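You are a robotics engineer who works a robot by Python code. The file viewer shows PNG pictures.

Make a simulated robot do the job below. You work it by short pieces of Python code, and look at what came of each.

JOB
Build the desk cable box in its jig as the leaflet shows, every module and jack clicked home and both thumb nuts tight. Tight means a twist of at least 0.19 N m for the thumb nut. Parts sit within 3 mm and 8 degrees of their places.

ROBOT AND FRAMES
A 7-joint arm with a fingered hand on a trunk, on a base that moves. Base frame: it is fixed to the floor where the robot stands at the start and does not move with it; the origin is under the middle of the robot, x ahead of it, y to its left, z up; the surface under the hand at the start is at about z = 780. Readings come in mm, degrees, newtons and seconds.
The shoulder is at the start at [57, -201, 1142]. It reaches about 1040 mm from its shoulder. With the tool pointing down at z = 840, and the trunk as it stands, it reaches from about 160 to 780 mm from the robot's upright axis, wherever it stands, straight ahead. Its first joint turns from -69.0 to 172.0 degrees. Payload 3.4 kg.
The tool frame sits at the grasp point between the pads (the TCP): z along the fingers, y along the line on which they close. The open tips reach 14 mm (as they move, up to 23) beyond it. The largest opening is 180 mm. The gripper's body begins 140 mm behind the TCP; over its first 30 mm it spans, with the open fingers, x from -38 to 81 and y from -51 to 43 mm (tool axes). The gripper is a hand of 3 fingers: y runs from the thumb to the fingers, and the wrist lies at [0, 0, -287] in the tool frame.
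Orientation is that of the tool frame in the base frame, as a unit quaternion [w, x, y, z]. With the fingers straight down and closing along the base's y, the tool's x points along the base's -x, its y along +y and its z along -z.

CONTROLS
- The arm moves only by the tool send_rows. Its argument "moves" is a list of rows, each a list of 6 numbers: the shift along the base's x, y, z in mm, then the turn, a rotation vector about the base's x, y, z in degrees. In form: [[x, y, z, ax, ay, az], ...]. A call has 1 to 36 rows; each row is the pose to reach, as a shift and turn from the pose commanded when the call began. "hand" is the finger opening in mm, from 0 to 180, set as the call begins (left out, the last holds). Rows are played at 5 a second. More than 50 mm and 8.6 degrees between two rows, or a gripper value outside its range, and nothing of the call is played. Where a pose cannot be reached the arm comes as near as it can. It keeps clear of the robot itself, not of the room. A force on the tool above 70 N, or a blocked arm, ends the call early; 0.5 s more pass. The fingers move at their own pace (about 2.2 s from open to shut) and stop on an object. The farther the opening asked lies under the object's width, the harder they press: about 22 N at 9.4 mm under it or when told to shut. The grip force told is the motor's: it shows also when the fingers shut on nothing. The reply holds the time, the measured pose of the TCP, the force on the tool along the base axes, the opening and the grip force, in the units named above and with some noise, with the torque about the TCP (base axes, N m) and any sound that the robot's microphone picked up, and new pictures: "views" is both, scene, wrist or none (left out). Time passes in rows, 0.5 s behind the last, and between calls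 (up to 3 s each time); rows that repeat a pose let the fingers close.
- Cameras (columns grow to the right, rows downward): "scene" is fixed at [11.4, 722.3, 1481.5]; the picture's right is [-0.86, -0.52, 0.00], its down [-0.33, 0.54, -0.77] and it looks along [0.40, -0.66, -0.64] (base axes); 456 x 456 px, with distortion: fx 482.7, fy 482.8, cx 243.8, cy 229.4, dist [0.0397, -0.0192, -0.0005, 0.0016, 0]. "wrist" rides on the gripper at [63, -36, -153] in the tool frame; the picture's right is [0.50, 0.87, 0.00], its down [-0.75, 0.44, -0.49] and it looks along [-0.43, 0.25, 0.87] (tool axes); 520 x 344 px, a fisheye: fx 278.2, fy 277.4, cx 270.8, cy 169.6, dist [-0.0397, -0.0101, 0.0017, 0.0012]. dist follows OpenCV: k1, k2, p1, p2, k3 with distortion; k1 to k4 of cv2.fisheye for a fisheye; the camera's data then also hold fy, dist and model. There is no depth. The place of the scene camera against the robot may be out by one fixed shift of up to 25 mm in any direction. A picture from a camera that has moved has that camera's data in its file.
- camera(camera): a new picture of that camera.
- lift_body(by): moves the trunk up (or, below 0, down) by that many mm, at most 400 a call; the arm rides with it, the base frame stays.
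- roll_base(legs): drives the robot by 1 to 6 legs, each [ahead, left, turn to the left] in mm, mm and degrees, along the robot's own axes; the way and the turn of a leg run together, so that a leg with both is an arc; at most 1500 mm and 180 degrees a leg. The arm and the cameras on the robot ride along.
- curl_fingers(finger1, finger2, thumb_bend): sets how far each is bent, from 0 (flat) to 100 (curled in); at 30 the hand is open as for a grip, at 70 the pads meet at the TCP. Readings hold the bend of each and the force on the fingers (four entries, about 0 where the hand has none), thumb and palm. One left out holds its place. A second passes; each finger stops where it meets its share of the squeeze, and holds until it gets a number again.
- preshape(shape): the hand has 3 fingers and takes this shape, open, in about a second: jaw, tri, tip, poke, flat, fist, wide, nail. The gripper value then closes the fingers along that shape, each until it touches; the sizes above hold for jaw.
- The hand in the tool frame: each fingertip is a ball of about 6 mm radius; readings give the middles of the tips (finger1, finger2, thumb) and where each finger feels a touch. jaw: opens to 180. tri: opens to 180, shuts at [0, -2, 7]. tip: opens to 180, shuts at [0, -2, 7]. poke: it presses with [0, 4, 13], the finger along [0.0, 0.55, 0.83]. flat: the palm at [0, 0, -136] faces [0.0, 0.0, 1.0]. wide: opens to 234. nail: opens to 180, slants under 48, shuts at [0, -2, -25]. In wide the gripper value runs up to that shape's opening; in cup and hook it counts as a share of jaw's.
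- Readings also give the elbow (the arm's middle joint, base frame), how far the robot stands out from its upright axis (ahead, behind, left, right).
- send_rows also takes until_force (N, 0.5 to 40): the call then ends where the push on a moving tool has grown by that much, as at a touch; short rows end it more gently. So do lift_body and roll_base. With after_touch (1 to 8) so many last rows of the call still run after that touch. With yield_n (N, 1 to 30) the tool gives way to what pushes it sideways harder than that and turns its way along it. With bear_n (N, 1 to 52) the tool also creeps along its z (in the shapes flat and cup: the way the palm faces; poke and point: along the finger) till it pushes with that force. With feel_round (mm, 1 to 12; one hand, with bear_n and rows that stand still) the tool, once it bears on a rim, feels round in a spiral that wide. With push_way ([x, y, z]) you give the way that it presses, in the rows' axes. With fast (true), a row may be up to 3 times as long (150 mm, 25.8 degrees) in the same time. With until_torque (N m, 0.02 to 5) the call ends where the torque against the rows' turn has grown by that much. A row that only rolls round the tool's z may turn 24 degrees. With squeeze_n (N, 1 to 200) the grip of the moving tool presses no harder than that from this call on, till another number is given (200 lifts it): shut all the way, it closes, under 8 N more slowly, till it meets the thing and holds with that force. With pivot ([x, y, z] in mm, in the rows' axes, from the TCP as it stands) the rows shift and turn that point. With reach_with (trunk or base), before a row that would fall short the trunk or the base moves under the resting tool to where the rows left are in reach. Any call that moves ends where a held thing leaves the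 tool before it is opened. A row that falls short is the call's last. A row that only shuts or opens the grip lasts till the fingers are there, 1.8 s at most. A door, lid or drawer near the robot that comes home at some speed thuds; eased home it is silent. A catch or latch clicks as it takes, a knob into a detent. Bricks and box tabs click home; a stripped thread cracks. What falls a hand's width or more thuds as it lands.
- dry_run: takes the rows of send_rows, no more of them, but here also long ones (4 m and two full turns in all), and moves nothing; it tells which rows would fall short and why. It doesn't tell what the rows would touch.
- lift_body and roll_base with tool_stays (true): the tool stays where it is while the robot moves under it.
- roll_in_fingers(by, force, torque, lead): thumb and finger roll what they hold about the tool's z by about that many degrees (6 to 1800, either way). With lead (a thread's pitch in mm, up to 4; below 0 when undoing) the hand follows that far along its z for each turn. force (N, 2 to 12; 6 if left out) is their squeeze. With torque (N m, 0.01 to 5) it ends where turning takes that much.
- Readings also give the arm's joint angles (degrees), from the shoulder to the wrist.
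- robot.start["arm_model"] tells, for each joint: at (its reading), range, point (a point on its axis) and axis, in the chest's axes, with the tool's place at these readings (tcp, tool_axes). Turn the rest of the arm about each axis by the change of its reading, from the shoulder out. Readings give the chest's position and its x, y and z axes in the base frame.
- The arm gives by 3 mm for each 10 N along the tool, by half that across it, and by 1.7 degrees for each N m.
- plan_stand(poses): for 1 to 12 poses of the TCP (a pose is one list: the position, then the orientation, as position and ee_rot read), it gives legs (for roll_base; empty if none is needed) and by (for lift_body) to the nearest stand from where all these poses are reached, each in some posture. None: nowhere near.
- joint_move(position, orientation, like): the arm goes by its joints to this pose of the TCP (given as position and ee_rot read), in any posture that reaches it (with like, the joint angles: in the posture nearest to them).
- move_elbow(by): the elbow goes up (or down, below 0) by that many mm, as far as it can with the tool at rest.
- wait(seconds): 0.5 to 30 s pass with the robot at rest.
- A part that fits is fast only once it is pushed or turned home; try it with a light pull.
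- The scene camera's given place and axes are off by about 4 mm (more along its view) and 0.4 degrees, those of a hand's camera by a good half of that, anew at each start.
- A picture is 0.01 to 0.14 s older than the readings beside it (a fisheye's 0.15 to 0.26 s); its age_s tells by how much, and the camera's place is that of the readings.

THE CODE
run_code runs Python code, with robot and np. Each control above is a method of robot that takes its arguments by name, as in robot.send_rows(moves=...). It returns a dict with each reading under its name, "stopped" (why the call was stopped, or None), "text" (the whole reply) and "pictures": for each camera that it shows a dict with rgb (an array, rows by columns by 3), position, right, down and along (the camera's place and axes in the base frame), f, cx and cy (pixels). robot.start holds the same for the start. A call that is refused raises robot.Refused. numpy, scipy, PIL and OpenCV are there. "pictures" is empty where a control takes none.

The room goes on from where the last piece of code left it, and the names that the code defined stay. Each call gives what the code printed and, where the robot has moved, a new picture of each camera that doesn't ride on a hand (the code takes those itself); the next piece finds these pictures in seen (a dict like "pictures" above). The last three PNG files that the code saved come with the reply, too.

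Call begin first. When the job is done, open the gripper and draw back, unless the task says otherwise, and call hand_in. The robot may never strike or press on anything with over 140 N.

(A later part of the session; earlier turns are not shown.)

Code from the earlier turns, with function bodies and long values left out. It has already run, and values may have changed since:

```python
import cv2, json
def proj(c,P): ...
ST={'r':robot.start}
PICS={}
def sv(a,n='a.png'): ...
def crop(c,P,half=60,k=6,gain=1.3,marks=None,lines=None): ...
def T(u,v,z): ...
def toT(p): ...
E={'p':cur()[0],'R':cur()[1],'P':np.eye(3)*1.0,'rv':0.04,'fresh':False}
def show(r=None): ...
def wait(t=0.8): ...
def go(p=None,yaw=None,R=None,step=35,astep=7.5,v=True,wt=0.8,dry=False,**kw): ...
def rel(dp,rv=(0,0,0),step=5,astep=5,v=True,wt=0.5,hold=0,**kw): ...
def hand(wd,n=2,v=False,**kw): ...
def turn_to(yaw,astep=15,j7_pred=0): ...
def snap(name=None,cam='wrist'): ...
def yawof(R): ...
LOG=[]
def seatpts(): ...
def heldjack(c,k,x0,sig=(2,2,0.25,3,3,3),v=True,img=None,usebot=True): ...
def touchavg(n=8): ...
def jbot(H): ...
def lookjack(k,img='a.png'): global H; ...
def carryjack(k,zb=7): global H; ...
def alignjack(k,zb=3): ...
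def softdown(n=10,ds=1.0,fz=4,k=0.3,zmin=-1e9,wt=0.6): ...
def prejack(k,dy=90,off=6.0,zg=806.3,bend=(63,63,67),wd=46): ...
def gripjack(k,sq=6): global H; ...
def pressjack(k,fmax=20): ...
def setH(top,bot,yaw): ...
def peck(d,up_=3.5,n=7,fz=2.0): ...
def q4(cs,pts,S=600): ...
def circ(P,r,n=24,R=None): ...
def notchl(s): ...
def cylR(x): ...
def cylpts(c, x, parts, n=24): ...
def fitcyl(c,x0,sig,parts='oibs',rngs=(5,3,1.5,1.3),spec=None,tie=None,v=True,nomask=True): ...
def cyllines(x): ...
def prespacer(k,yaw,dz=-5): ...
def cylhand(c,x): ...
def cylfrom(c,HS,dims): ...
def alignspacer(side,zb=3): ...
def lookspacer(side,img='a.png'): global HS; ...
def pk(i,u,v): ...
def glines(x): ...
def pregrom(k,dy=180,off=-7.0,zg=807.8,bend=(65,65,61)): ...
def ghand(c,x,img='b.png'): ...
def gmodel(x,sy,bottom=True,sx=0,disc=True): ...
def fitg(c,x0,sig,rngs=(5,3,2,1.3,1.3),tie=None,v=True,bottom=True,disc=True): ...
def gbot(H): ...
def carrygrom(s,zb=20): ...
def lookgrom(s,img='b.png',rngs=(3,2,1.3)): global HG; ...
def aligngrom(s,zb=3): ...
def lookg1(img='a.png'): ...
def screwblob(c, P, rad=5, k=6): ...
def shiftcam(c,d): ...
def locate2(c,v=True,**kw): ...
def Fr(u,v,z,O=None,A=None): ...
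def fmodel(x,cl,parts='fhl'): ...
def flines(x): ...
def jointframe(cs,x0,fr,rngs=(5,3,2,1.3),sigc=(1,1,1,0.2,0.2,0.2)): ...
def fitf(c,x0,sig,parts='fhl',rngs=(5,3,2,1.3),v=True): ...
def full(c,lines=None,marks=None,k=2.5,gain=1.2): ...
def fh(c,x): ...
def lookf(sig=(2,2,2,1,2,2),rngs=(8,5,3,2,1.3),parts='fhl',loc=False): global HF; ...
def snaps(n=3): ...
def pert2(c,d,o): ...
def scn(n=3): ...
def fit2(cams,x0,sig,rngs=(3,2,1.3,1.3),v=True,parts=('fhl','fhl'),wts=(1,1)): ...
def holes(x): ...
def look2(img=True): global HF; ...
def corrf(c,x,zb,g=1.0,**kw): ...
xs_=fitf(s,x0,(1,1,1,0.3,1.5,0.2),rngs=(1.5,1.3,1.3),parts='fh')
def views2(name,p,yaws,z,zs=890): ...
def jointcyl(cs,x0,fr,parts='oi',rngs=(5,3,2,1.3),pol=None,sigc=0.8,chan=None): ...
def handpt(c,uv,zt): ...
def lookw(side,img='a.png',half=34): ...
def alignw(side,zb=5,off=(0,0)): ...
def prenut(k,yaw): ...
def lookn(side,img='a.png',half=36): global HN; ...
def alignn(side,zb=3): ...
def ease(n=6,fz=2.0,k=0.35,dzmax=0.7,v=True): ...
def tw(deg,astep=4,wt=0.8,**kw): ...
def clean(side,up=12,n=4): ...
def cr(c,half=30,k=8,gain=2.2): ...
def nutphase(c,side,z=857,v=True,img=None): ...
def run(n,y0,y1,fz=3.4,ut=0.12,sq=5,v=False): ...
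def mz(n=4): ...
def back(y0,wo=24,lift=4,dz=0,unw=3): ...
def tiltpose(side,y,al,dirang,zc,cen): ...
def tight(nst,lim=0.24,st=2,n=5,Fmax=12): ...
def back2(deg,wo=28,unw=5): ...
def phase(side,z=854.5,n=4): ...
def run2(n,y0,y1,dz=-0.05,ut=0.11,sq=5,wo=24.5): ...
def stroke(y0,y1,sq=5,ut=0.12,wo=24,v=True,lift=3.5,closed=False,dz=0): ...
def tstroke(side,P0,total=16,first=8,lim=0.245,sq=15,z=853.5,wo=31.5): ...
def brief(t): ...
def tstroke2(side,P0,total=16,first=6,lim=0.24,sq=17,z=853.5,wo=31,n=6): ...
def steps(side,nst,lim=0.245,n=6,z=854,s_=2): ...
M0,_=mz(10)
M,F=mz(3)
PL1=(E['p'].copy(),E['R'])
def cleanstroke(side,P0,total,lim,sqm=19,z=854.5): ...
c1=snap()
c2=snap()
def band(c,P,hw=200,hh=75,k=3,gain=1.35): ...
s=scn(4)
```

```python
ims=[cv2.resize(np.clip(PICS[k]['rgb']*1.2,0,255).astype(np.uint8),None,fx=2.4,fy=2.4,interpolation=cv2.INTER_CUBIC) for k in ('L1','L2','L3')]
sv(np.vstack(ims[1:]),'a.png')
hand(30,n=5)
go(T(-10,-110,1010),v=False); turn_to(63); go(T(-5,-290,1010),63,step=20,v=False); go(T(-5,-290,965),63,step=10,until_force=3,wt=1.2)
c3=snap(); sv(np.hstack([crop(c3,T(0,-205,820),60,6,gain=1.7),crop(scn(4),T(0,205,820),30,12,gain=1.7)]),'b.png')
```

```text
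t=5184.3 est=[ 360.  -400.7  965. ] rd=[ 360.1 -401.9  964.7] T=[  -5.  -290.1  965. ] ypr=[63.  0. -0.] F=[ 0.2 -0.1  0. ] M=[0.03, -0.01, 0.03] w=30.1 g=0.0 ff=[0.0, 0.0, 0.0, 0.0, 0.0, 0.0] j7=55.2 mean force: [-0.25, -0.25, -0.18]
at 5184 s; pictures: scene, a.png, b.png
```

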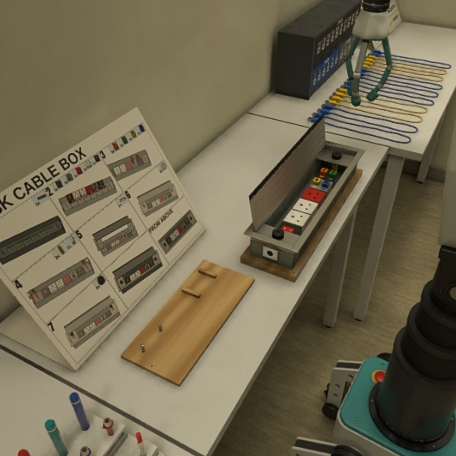

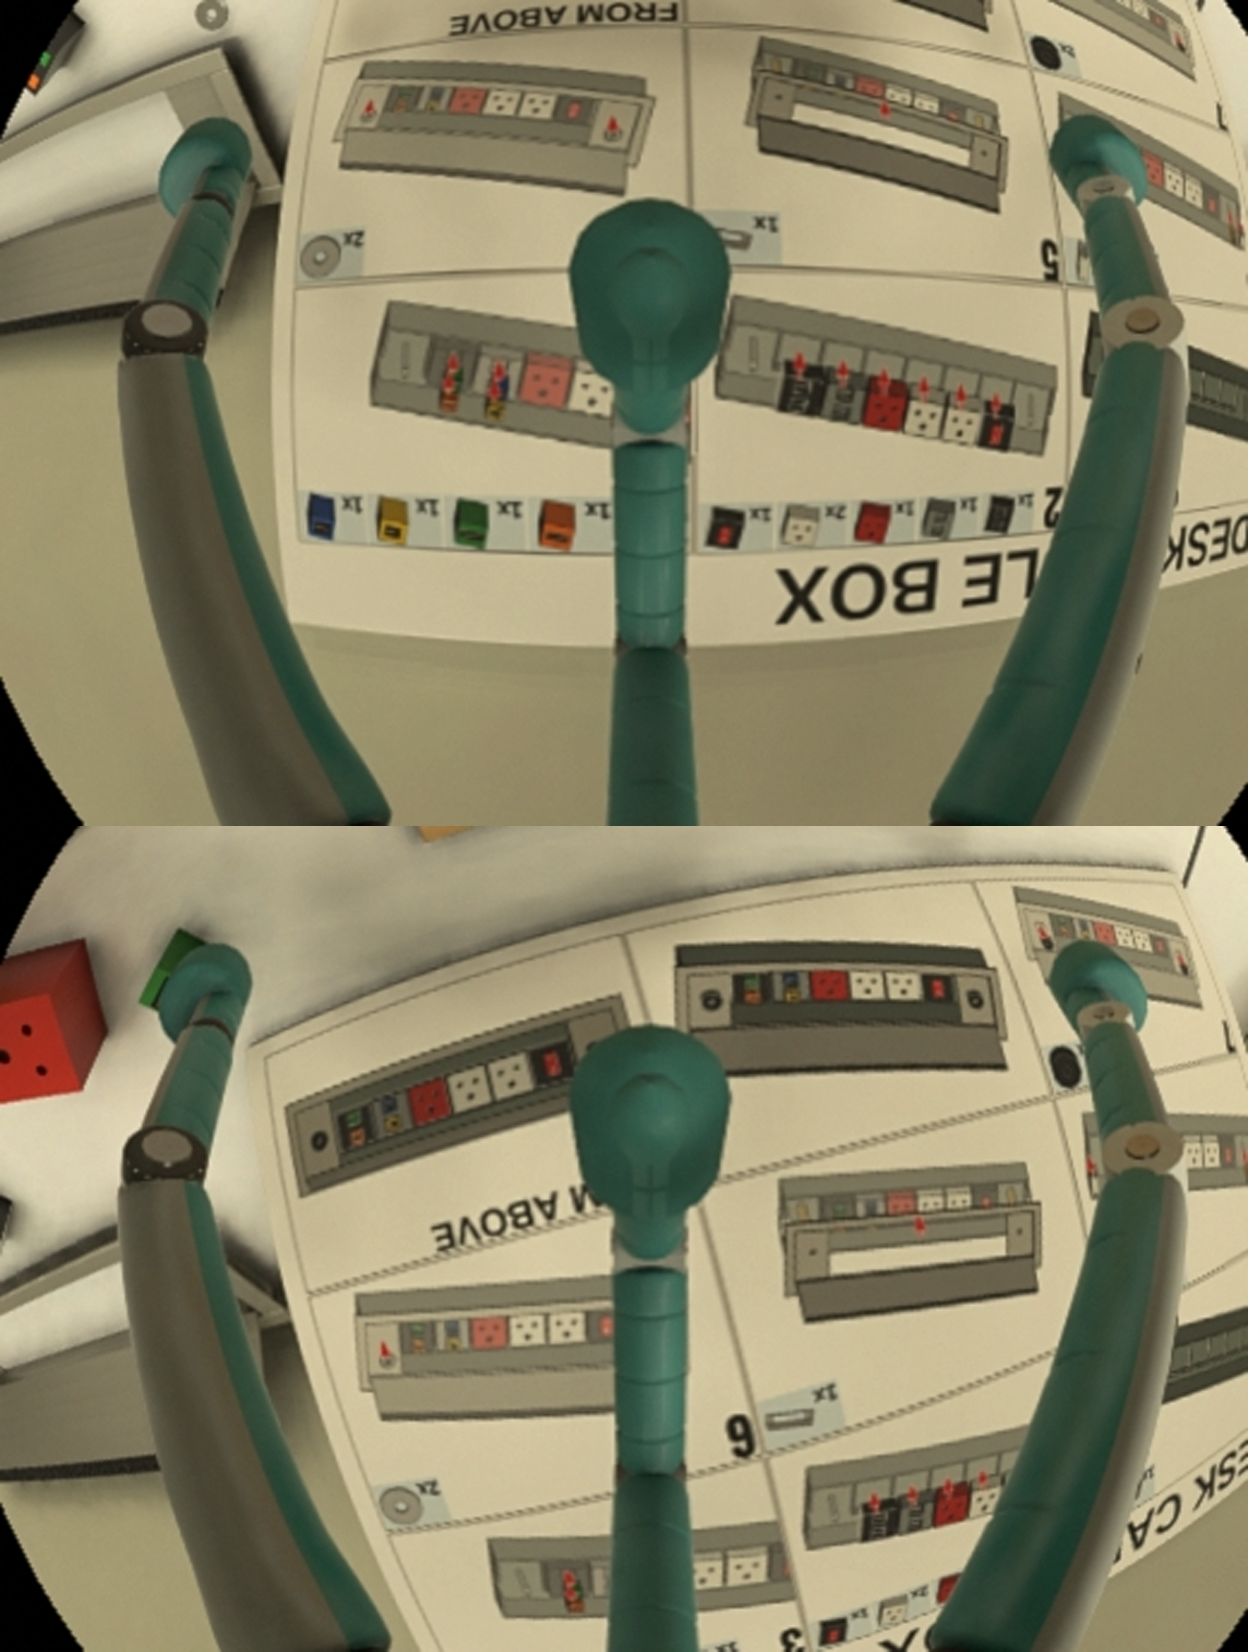

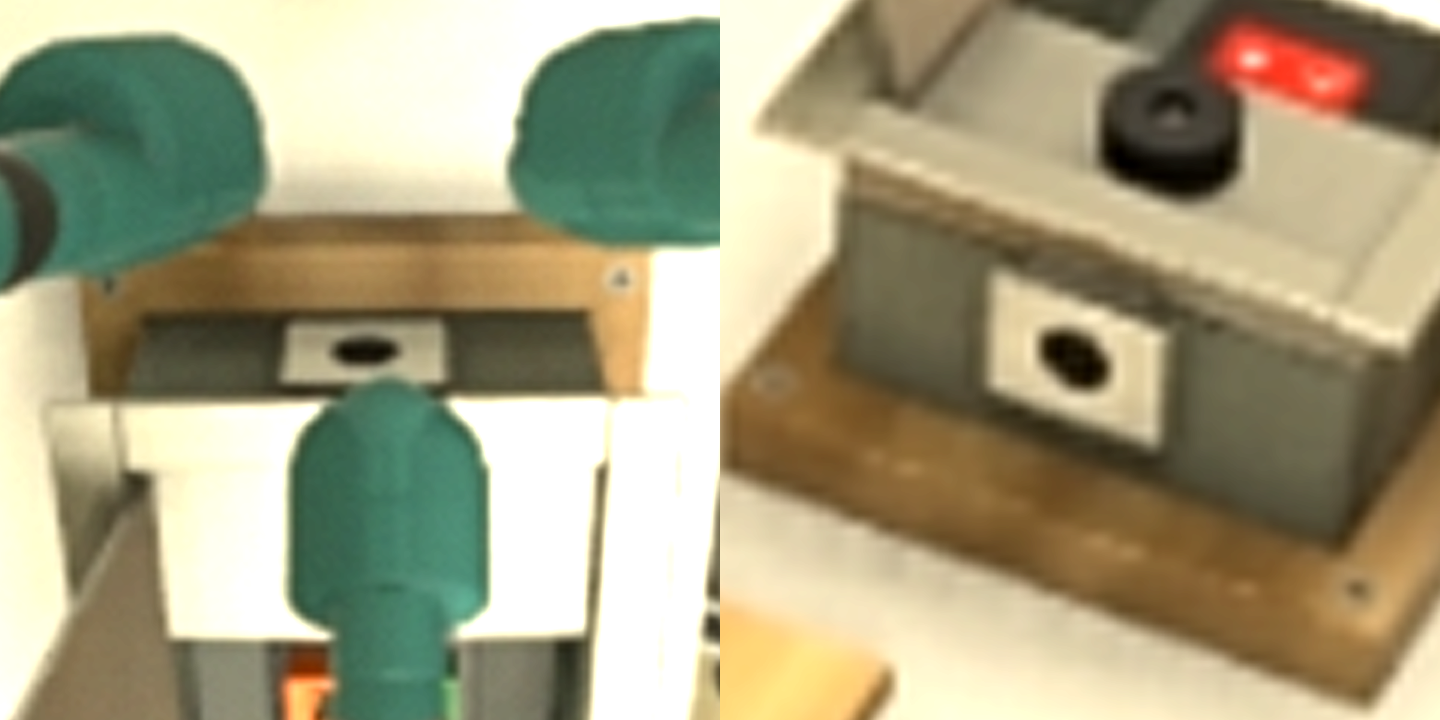

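```python
go([330,-400,1060],63,step=15,until_force=5,v=False); hand(120,n=8); wait(3); show()
s=scn(4); xf=fitf(s,xs_,(3,3,3,1,2,1)); print(holes(xf))
s0=robot.start['pictures']['scene']['rgb']
sv(np.hstack([cv2.resize(np.clip(k*1.25,0,255).astype(np.uint8),None,fx=1.8,fy=1.8,interpolation=cv2.INTER_CUBIC) for k in (s0,s['rgb'])]),'a.png')
print([l for t in LOG for l in t.split('\n') if 'heard' in l or 'sound' in l or 'crack' in l or 'thud' in l])
```

```text
t=5195.7 est=[ 329.9 -399.8 1060. ] rd=[ 329.2 -397.7 1060.1] T=[ -35.  -287.5 1060. ] ypr=[63. -0. -0.] F=[-0.5  0.6 -0.4] M=[0.0, -0.01, 0.01] w=119.4 g=0.0 ff=[0.0, 0.0, 0.0, 0.0, 0.1, 0.1] j7=58.6 mean force: [0.04, 0.02, 0.09]
f [347.64, -111.21, 838.84, 3.49, 0.53, 0.33] n 151 res 0.3
[array([ -2.4,  -0.4, -12.7]), array([ -0.4,  -0.1, -14.7])]
['heard: snap', 'heard: snap', 'heard: snap', 'heard: snap', 'heard: snap', 'heard: snap', 'heard: snap', 'heard: snap', 'heard: snap']
at 5196 s; pictures: scene, a.png
```

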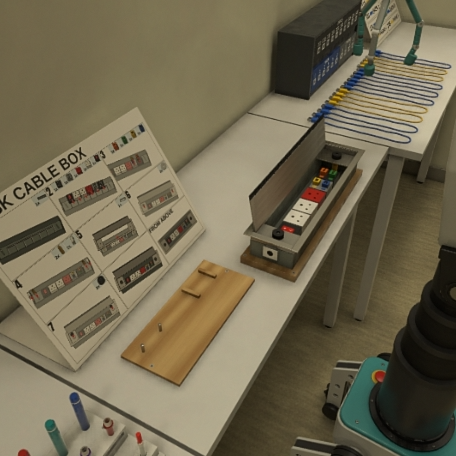

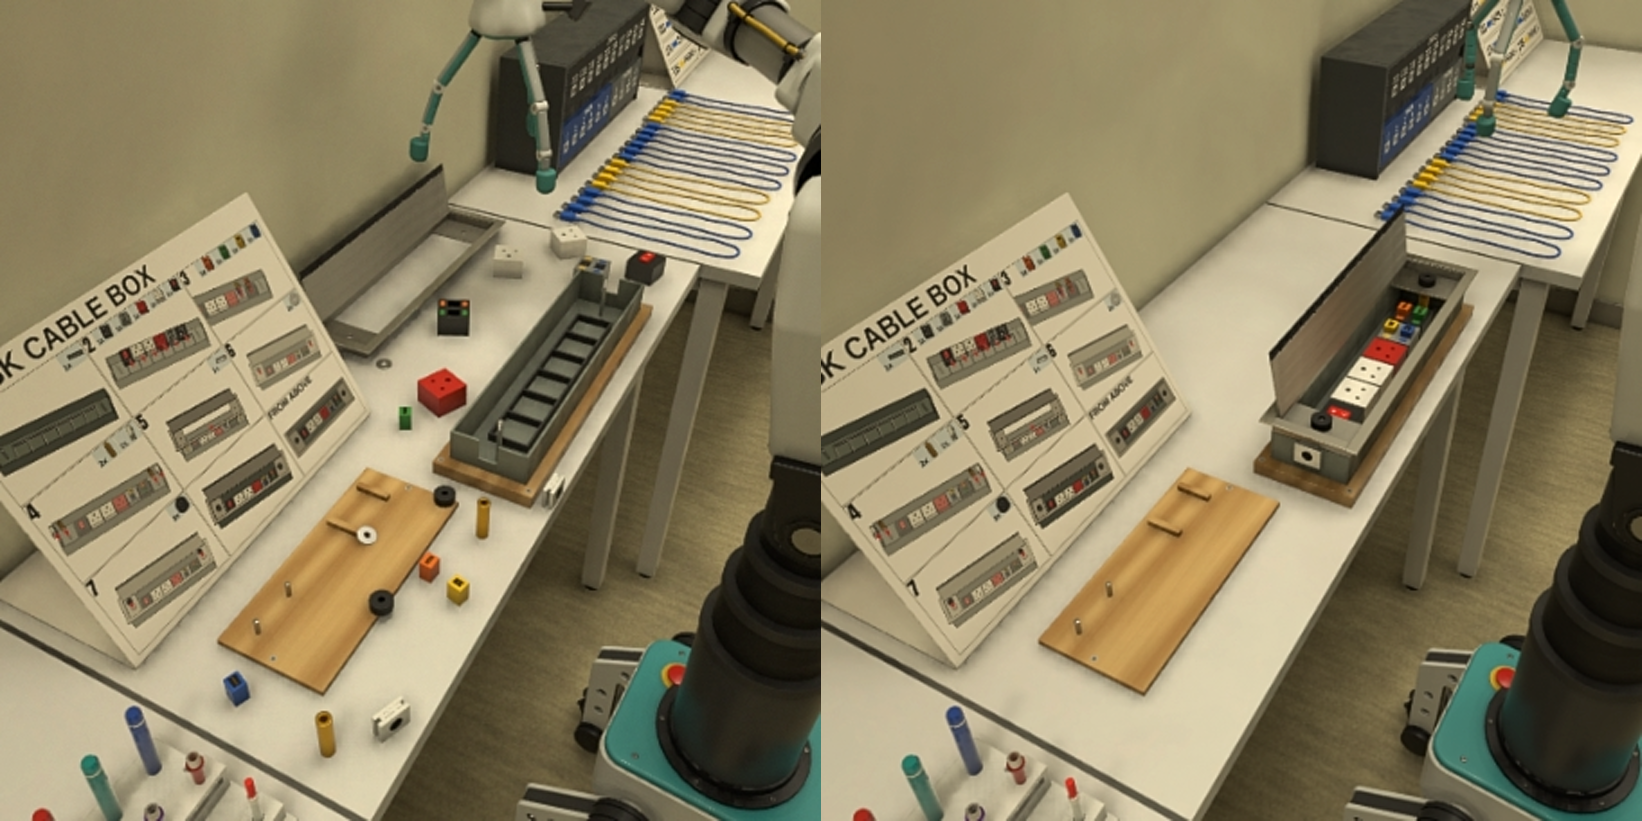

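```python
def fld(t,k):
    for l in t.split('\n'):
        if l.startswith(k+':'): return l.split(': ',1)[1]
print('log starts',fld(LOG[0],'time_s'),len(LOG))
for t in LOG:
    if 'heard' in t: p_=np.array(eval(fld(t,'position'))); print(fld(t,'time_s'),toT(p_),fld(t,'force'),fld(t,'gripper_width'),fld(t,'heard'))
for j in range(4):
    s=scn(4); xf=fitf(s,xs_,(3,3,3,1,2,1),v=False); print(np.round(xf[:6],2).tolist(),holes(xf))
```

```text
log starts 604.6 4954
740.3 [ -0.3 -78.2 837.2] [0.4, -2.5, 11.8] 27.1 snap
839.0 [  0.6 -23.5 838.2] [0.1, 0.5, 11.8] 18.9 snap
922.8 [ -0.1  24.9 837. ] [-0.6, -1.4, 10.8] 20.8 snap
1043.1 [  0.3  75.  837.5] [1.7, -1.5, 11.0] 19.4 snap
1163.5 [  0.5 126.4 838.2] [-0.3, 0.1, 11.1] 29.9 snap
1293.3 [ -14.2 -123.1  846.6] [-0.5, -1.0, 8.5] 0.1 snap
1385.6 [  11.7 -122.2  846.6] [0.7, -2.0, 8.0] 0.0 snap
1546.2 [-11.1 -73.  844.8] [-2.1, -1.7, 7.0] 0.0 snap
1653.9 [ 10.7 -73.4 845.1] [0.9, -1.1, 8.3] 0.4 snap
[347.65, -111.22, 838.84, 3.49, 0.52, 0.33] [array([ -2.4,  -0.4, -12.7]), array([ -0.4,  -0.1, -14.7])]
[347.68, -111.2, 838.9, 3.49, 0.47, 0.31] [array([ -2.4,  -0.4, -12.6]), array([ -0.4,  -0.1, -14.6])]
[347.62, -111.32, 838.79, 3.49, 0.6, 0.33] [array([ -2.4,  -0.5, -12.7]), array([ -0.4,  -0.2, -14.7])]
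[347.63, -111.26, 838.82, 3.49, 0.56, 0.32] [array([ -2.4,  -0.5, -12.7]), array([ -0.4,  -0.2, -14.7])]
at 5196 s; pictures: none, as the robot has not moved
```

```python
for k,v in list(globals().items()):
    if k!='LOG' and isinstance(v,dict) and isinstance(v.get('text',None),str) and 'heard' in v['text']: print(k,fld(v['text'],'time_s'),fld(v['text'],'position'),fld(v['text'],'heard'))
print(fld(LOG[0],'position'), toT(np.array(eval(fld(LOG[0],'position')))))
hand(0,n=10,squeeze_n=5)
go(T(-13,-122.5,1000),63,step=15,v=False); turn_to(153); go(T(-13,-122.5,900),153,step=8,until_force=3,wt=1.0)
c=locate2(snap(),maxd=190,rngs=(0,0))
sv(crop(c,T(0,-100,830),85,6,gain=1.5,marks=[T(-13,-122.5,832),T(-12,-73.5,832)]),'a.png'); print(ST['r']['fingertips'])
```

```text
[355.8, -235.2, 864.8] [  -0.1 -124.6  864.8]
t=5213.8 est=[ 342.7 -233.7  900. ] rd=[ 341.1 -231.5  900. ] T=[ -13.1 -122.3  900. ] ypr=[153.  -0.  -0.] F=[0.1 0.2 0.7] M=[0.0, 0.04, -0.04] w=0.0 g=4.9 ff=[0.0, 0.0, 0.0, 0.0, 0.0, 0.0] j7=-1.9 mean force: [0.03, 0.07, 0.13]
locate [-2.01, -0.98, -1.77, -0.06, 0.09, -0.01] edges 0 0 pts 14 0.11
[[3.9, 3.9, 8.2], [-5.2, 4.7, 6.9], [-0.3, -3.4, 8.3]]
at 5214 s; pictures: scene, a.png
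```

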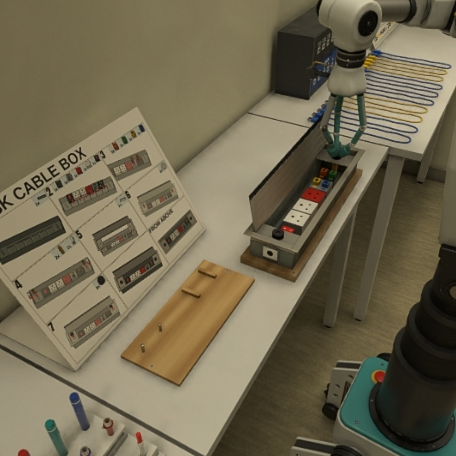

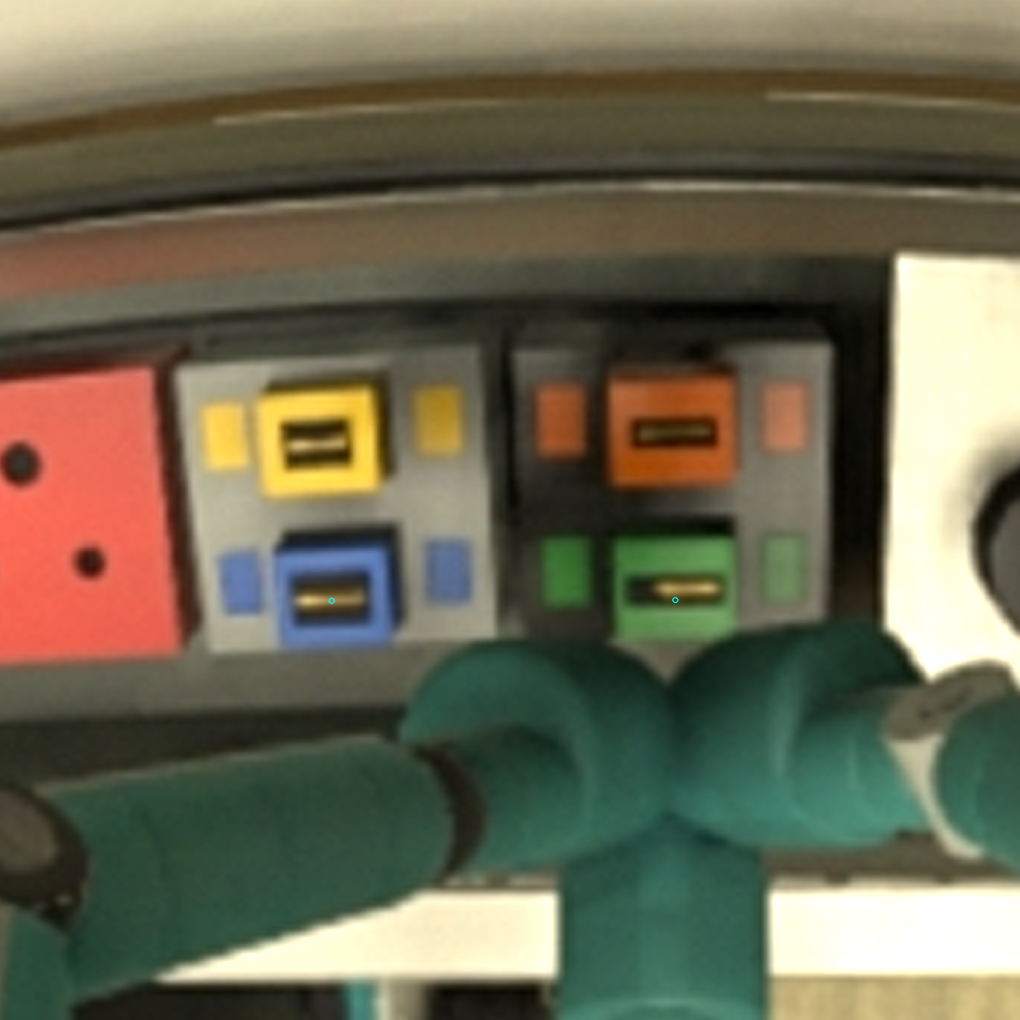

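```python
res={}
for name,(u,v) in (('green',(-11.5,-122.8)),('blue',(-11.5,-73.5))):
    go(T(u,v,E['p'][2]),153,step=8,until_force=3,v=False); go(T(u,v,853),153,step=5,until_force=2.5,v=False)
    rec=[]
    for j in range(16):
        r=rel([0,0,-0.9],v=False,wt=0.6); q=ST['r']; F=q['mean force']; rec.append((E['p'][2],q['position'][2],F[2]))
        if F[2]>(14 if name=='green' else 7) or np.hypot(*F[:2])>4: break
    print(name,np.round(rec,1).tolist(),q['mean force'],q.get('touch')); res[name]=rec
    rel([0,0,35],step=5,v=False)
rel([-5,0,110],step=10,until_force=4)
```

```text
green [[852.1, 852.6, 0.1], [851.2, 851.1, -0.3], [850.3, 851.3, -0.0], [849.4, 851.3, -0.3], [848.5, 848.6, -0.2], [847.6, 848.7, -0.0], [846.7, 846.8, -0.0], [845.8, 846.9, 1.0], [844.9, 845.7, 1.8], [844.0, 844.7, 2.7], [843.1, 844.6, 3.5], [842.2, 844.2, 5.2], [841.3, 844.1, 6.1], [840.4, 843.5, 8.3]] [4.8, 0.13, 8.33] [None, [-33.6, 9.4, -14.7], [2.0, -2.6, 12.6]]
blue [[852.1, 852.1, -0.2], [851.2, 852.1, -0.1], [850.3, 851.6, -0.2], [849.4, 851.4, -0.0], [848.5, 849.2, -0.2], [847.6, 849.0, 0.1], [846.7, 847.5, -0.0], [845.8, 846.7, -0.0], [844.9, 846.1, 0.1], [844.0, 843.3, 0.8], [843.1, 844.4, 2.4], [842.2, 844.4, 4.9], [841.3, 844.5, 6.4], [840.4, 843.6, 8.9]] [3.32, -2.24, 8.91] None
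t=5271.9 est=[ 336.5 -184.6  985.6] rd=[ 336.1 -183.7  987.3] T=[-16.5 -72.9 985.6] ypr=[153.   -0.1  -0. ] F=[ 0.1 -1.  -0.3] M=[0.01, 0.02, -0.01] w=0.0 g=4.6 ff=[0.0, 0.1, 0.1, 0.0, 0.0, 0.0] j7=9.5 mean force: [0.18, -0.11, 0.05]
at 5272 s; pictures: scene
```

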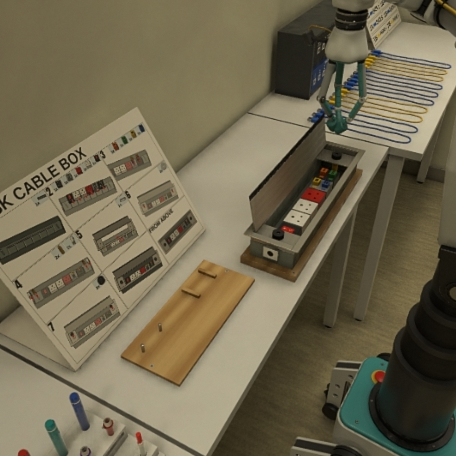

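```python
go(T(-10,-122.8,985),123,step=10,v=False)
for name,(u,v) in (('green',(-10,-122.8)),('blue',(-10,-73.5))):
    go(T(u,v,E['p'][2]),123,step=8,until_force=3,v=False); go(T(u,v,848),123,step=6,until_force=2.5,v=False)
    rec=[]
    for j in range(16):
        r=rel([0,0,-0.9],v=False,wt=0.6); q=ST['r']; F=q['mean force']; rec.append((E['p'][2],q['position'][2],F[2]))
        if F[2]>14 or np.hypot(*F[:2])>5: break
    print(name,np.round(rec,1).tolist(),q['mean force'],q.get('touch')); res[name]=rec
    rel([0,0,35],step=5,v=False)
rel([-5,0,115],step=10,until_force=4)
```

```text
green [[847.1, 847.1, -0.0], [846.2, 846.5, -0.3], [845.3, 845.0, -0.3], [844.4, 844.5, 0.5], [843.5, 843.5, 2.3], [842.6, 843.5, 5.7], [841.7, 843.6, 5.6], [840.8, 843.6, 7.7], [839.9, 844.1, 10.7], [839.0, 844.1, 10.1], [838.1, 844.0, 13.0], [837.2, 843.9, 15.4]] [0.86, -0.24, 15.36] [None, [-3.8, -1.9, 8.6], [-1.2, 0.4, 9.5]]
blue [[847.1, 847.1, -0.1], [846.2, 847.1, -0.2], [845.3, 844.4, -0.2], [844.4, 844.7, 0.8], [843.5, 844.7, 2.2], [842.6, 844.1, 3.5], [841.7, 843.9, 4.7], [840.8, 843.7, 7.8], [839.9, 843.7, 8.1], [839.0, 843.8, 11.1], [838.1, 843.8, 10.8], [837.2, 843.5, 15.8]] [-0.19, -0.1, 15.79] [None, [-4.4, -2.8, 9.2], None]
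t=5336.9 est=[ 338.1 -184.7  987.3] rd=[ 338.1 -184.8  987.3] T=[-15.  -73.2 987.3] ypr=[123.  -0.  -0.] F=[0.3 0.  0.6] M=[-0.02, 0.02, 0.0] w=0.0 g=5.1 ff=[0.1, 0.0, 0.0, 0.0, 0.0, 0.0] j7=39.1 mean force: [0.42, -0.03, 0.07]
at 5337 s; pictures: scene
```

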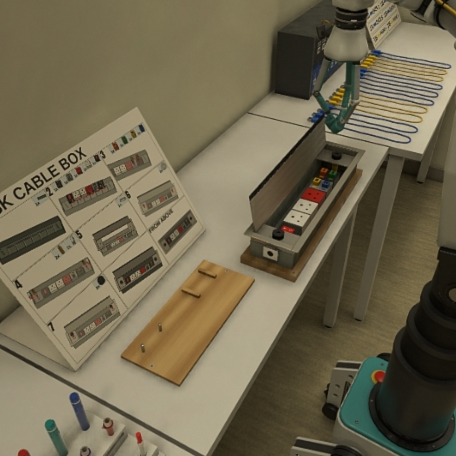

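```python
go(T(-10,0,1030),153,step=15,v=False); hand(150,n=10,squeeze_n=200); wait(1.5)
c=snap(); sv(band(c,T(0,0,830),hw=200,hh=70,k=3),'a.png')
go([320,-330,1070],153,step=20,until_force=6); wait(3)
s=scn(4); sv(crop(s,T(0,0,850),75,6,gain=1.5),'b.png'); print([fld(t,'heard') for t in LOG[-400:] if 'heard' in t])
```

```text
t=5356.4 est=[ 320.  -330.2 1069.9] rd=[ 319.5 -332.2 1069.2] T=[ -41.1 -217.4 1069.9] ypr=[153.  -0.   0.] F=[-1.3  0.5  0.5] M=[0.0, -0.01, -0.02] w=150.8 g=0.1 ff=[0.1, 0.1, 0.0, 0.0, 0.0, 0.1] j7=-16.7 mean force: [0.0, 0.38, -0.19]
[]
at 5359 s; pictures: scene, a.png, b.png
```

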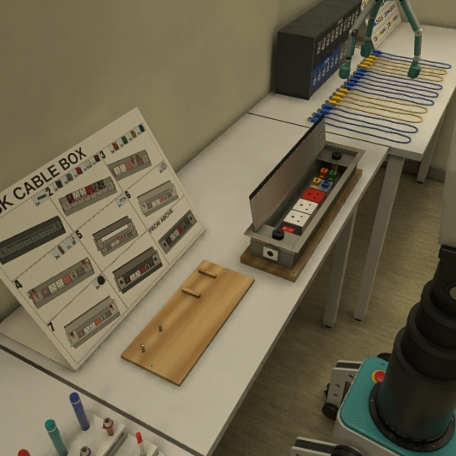

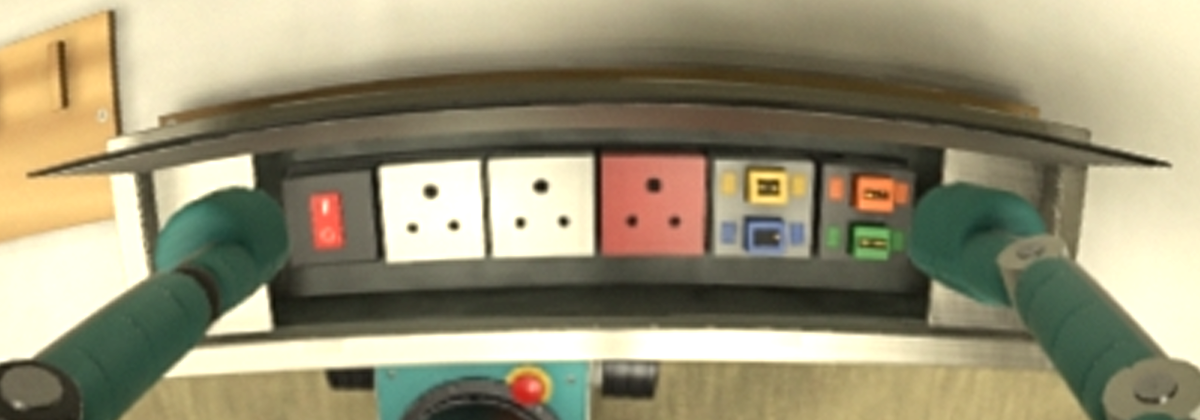

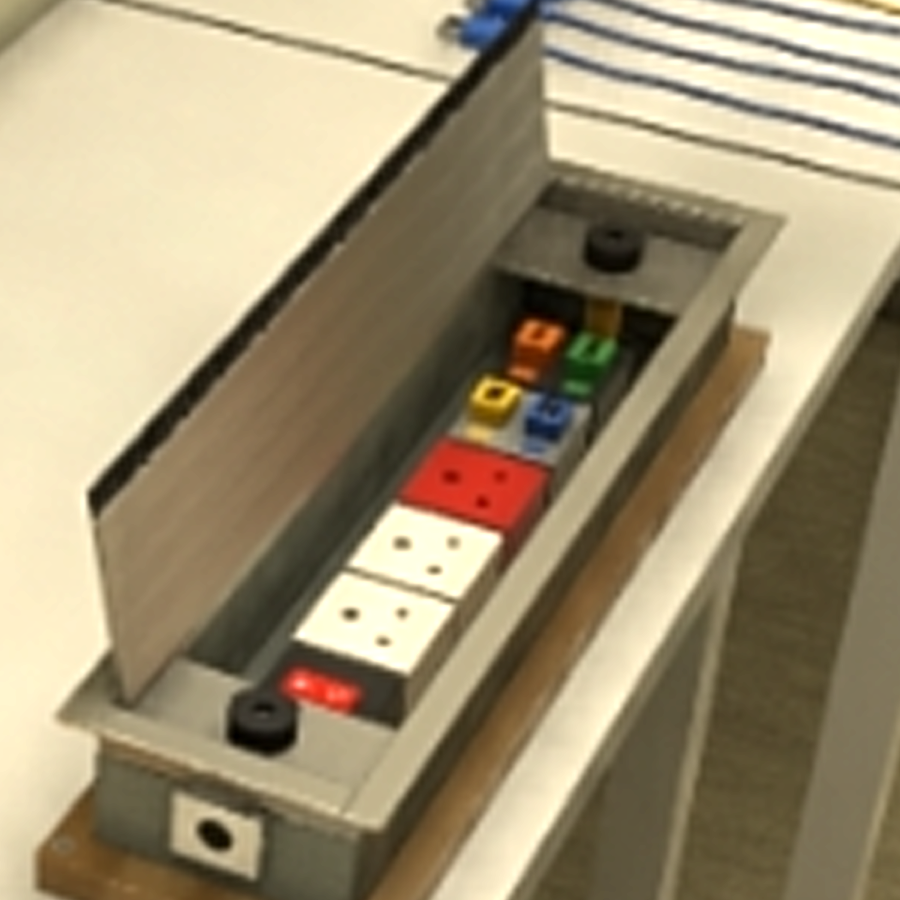

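Request:
hand_in()

```text
Handed in.
```

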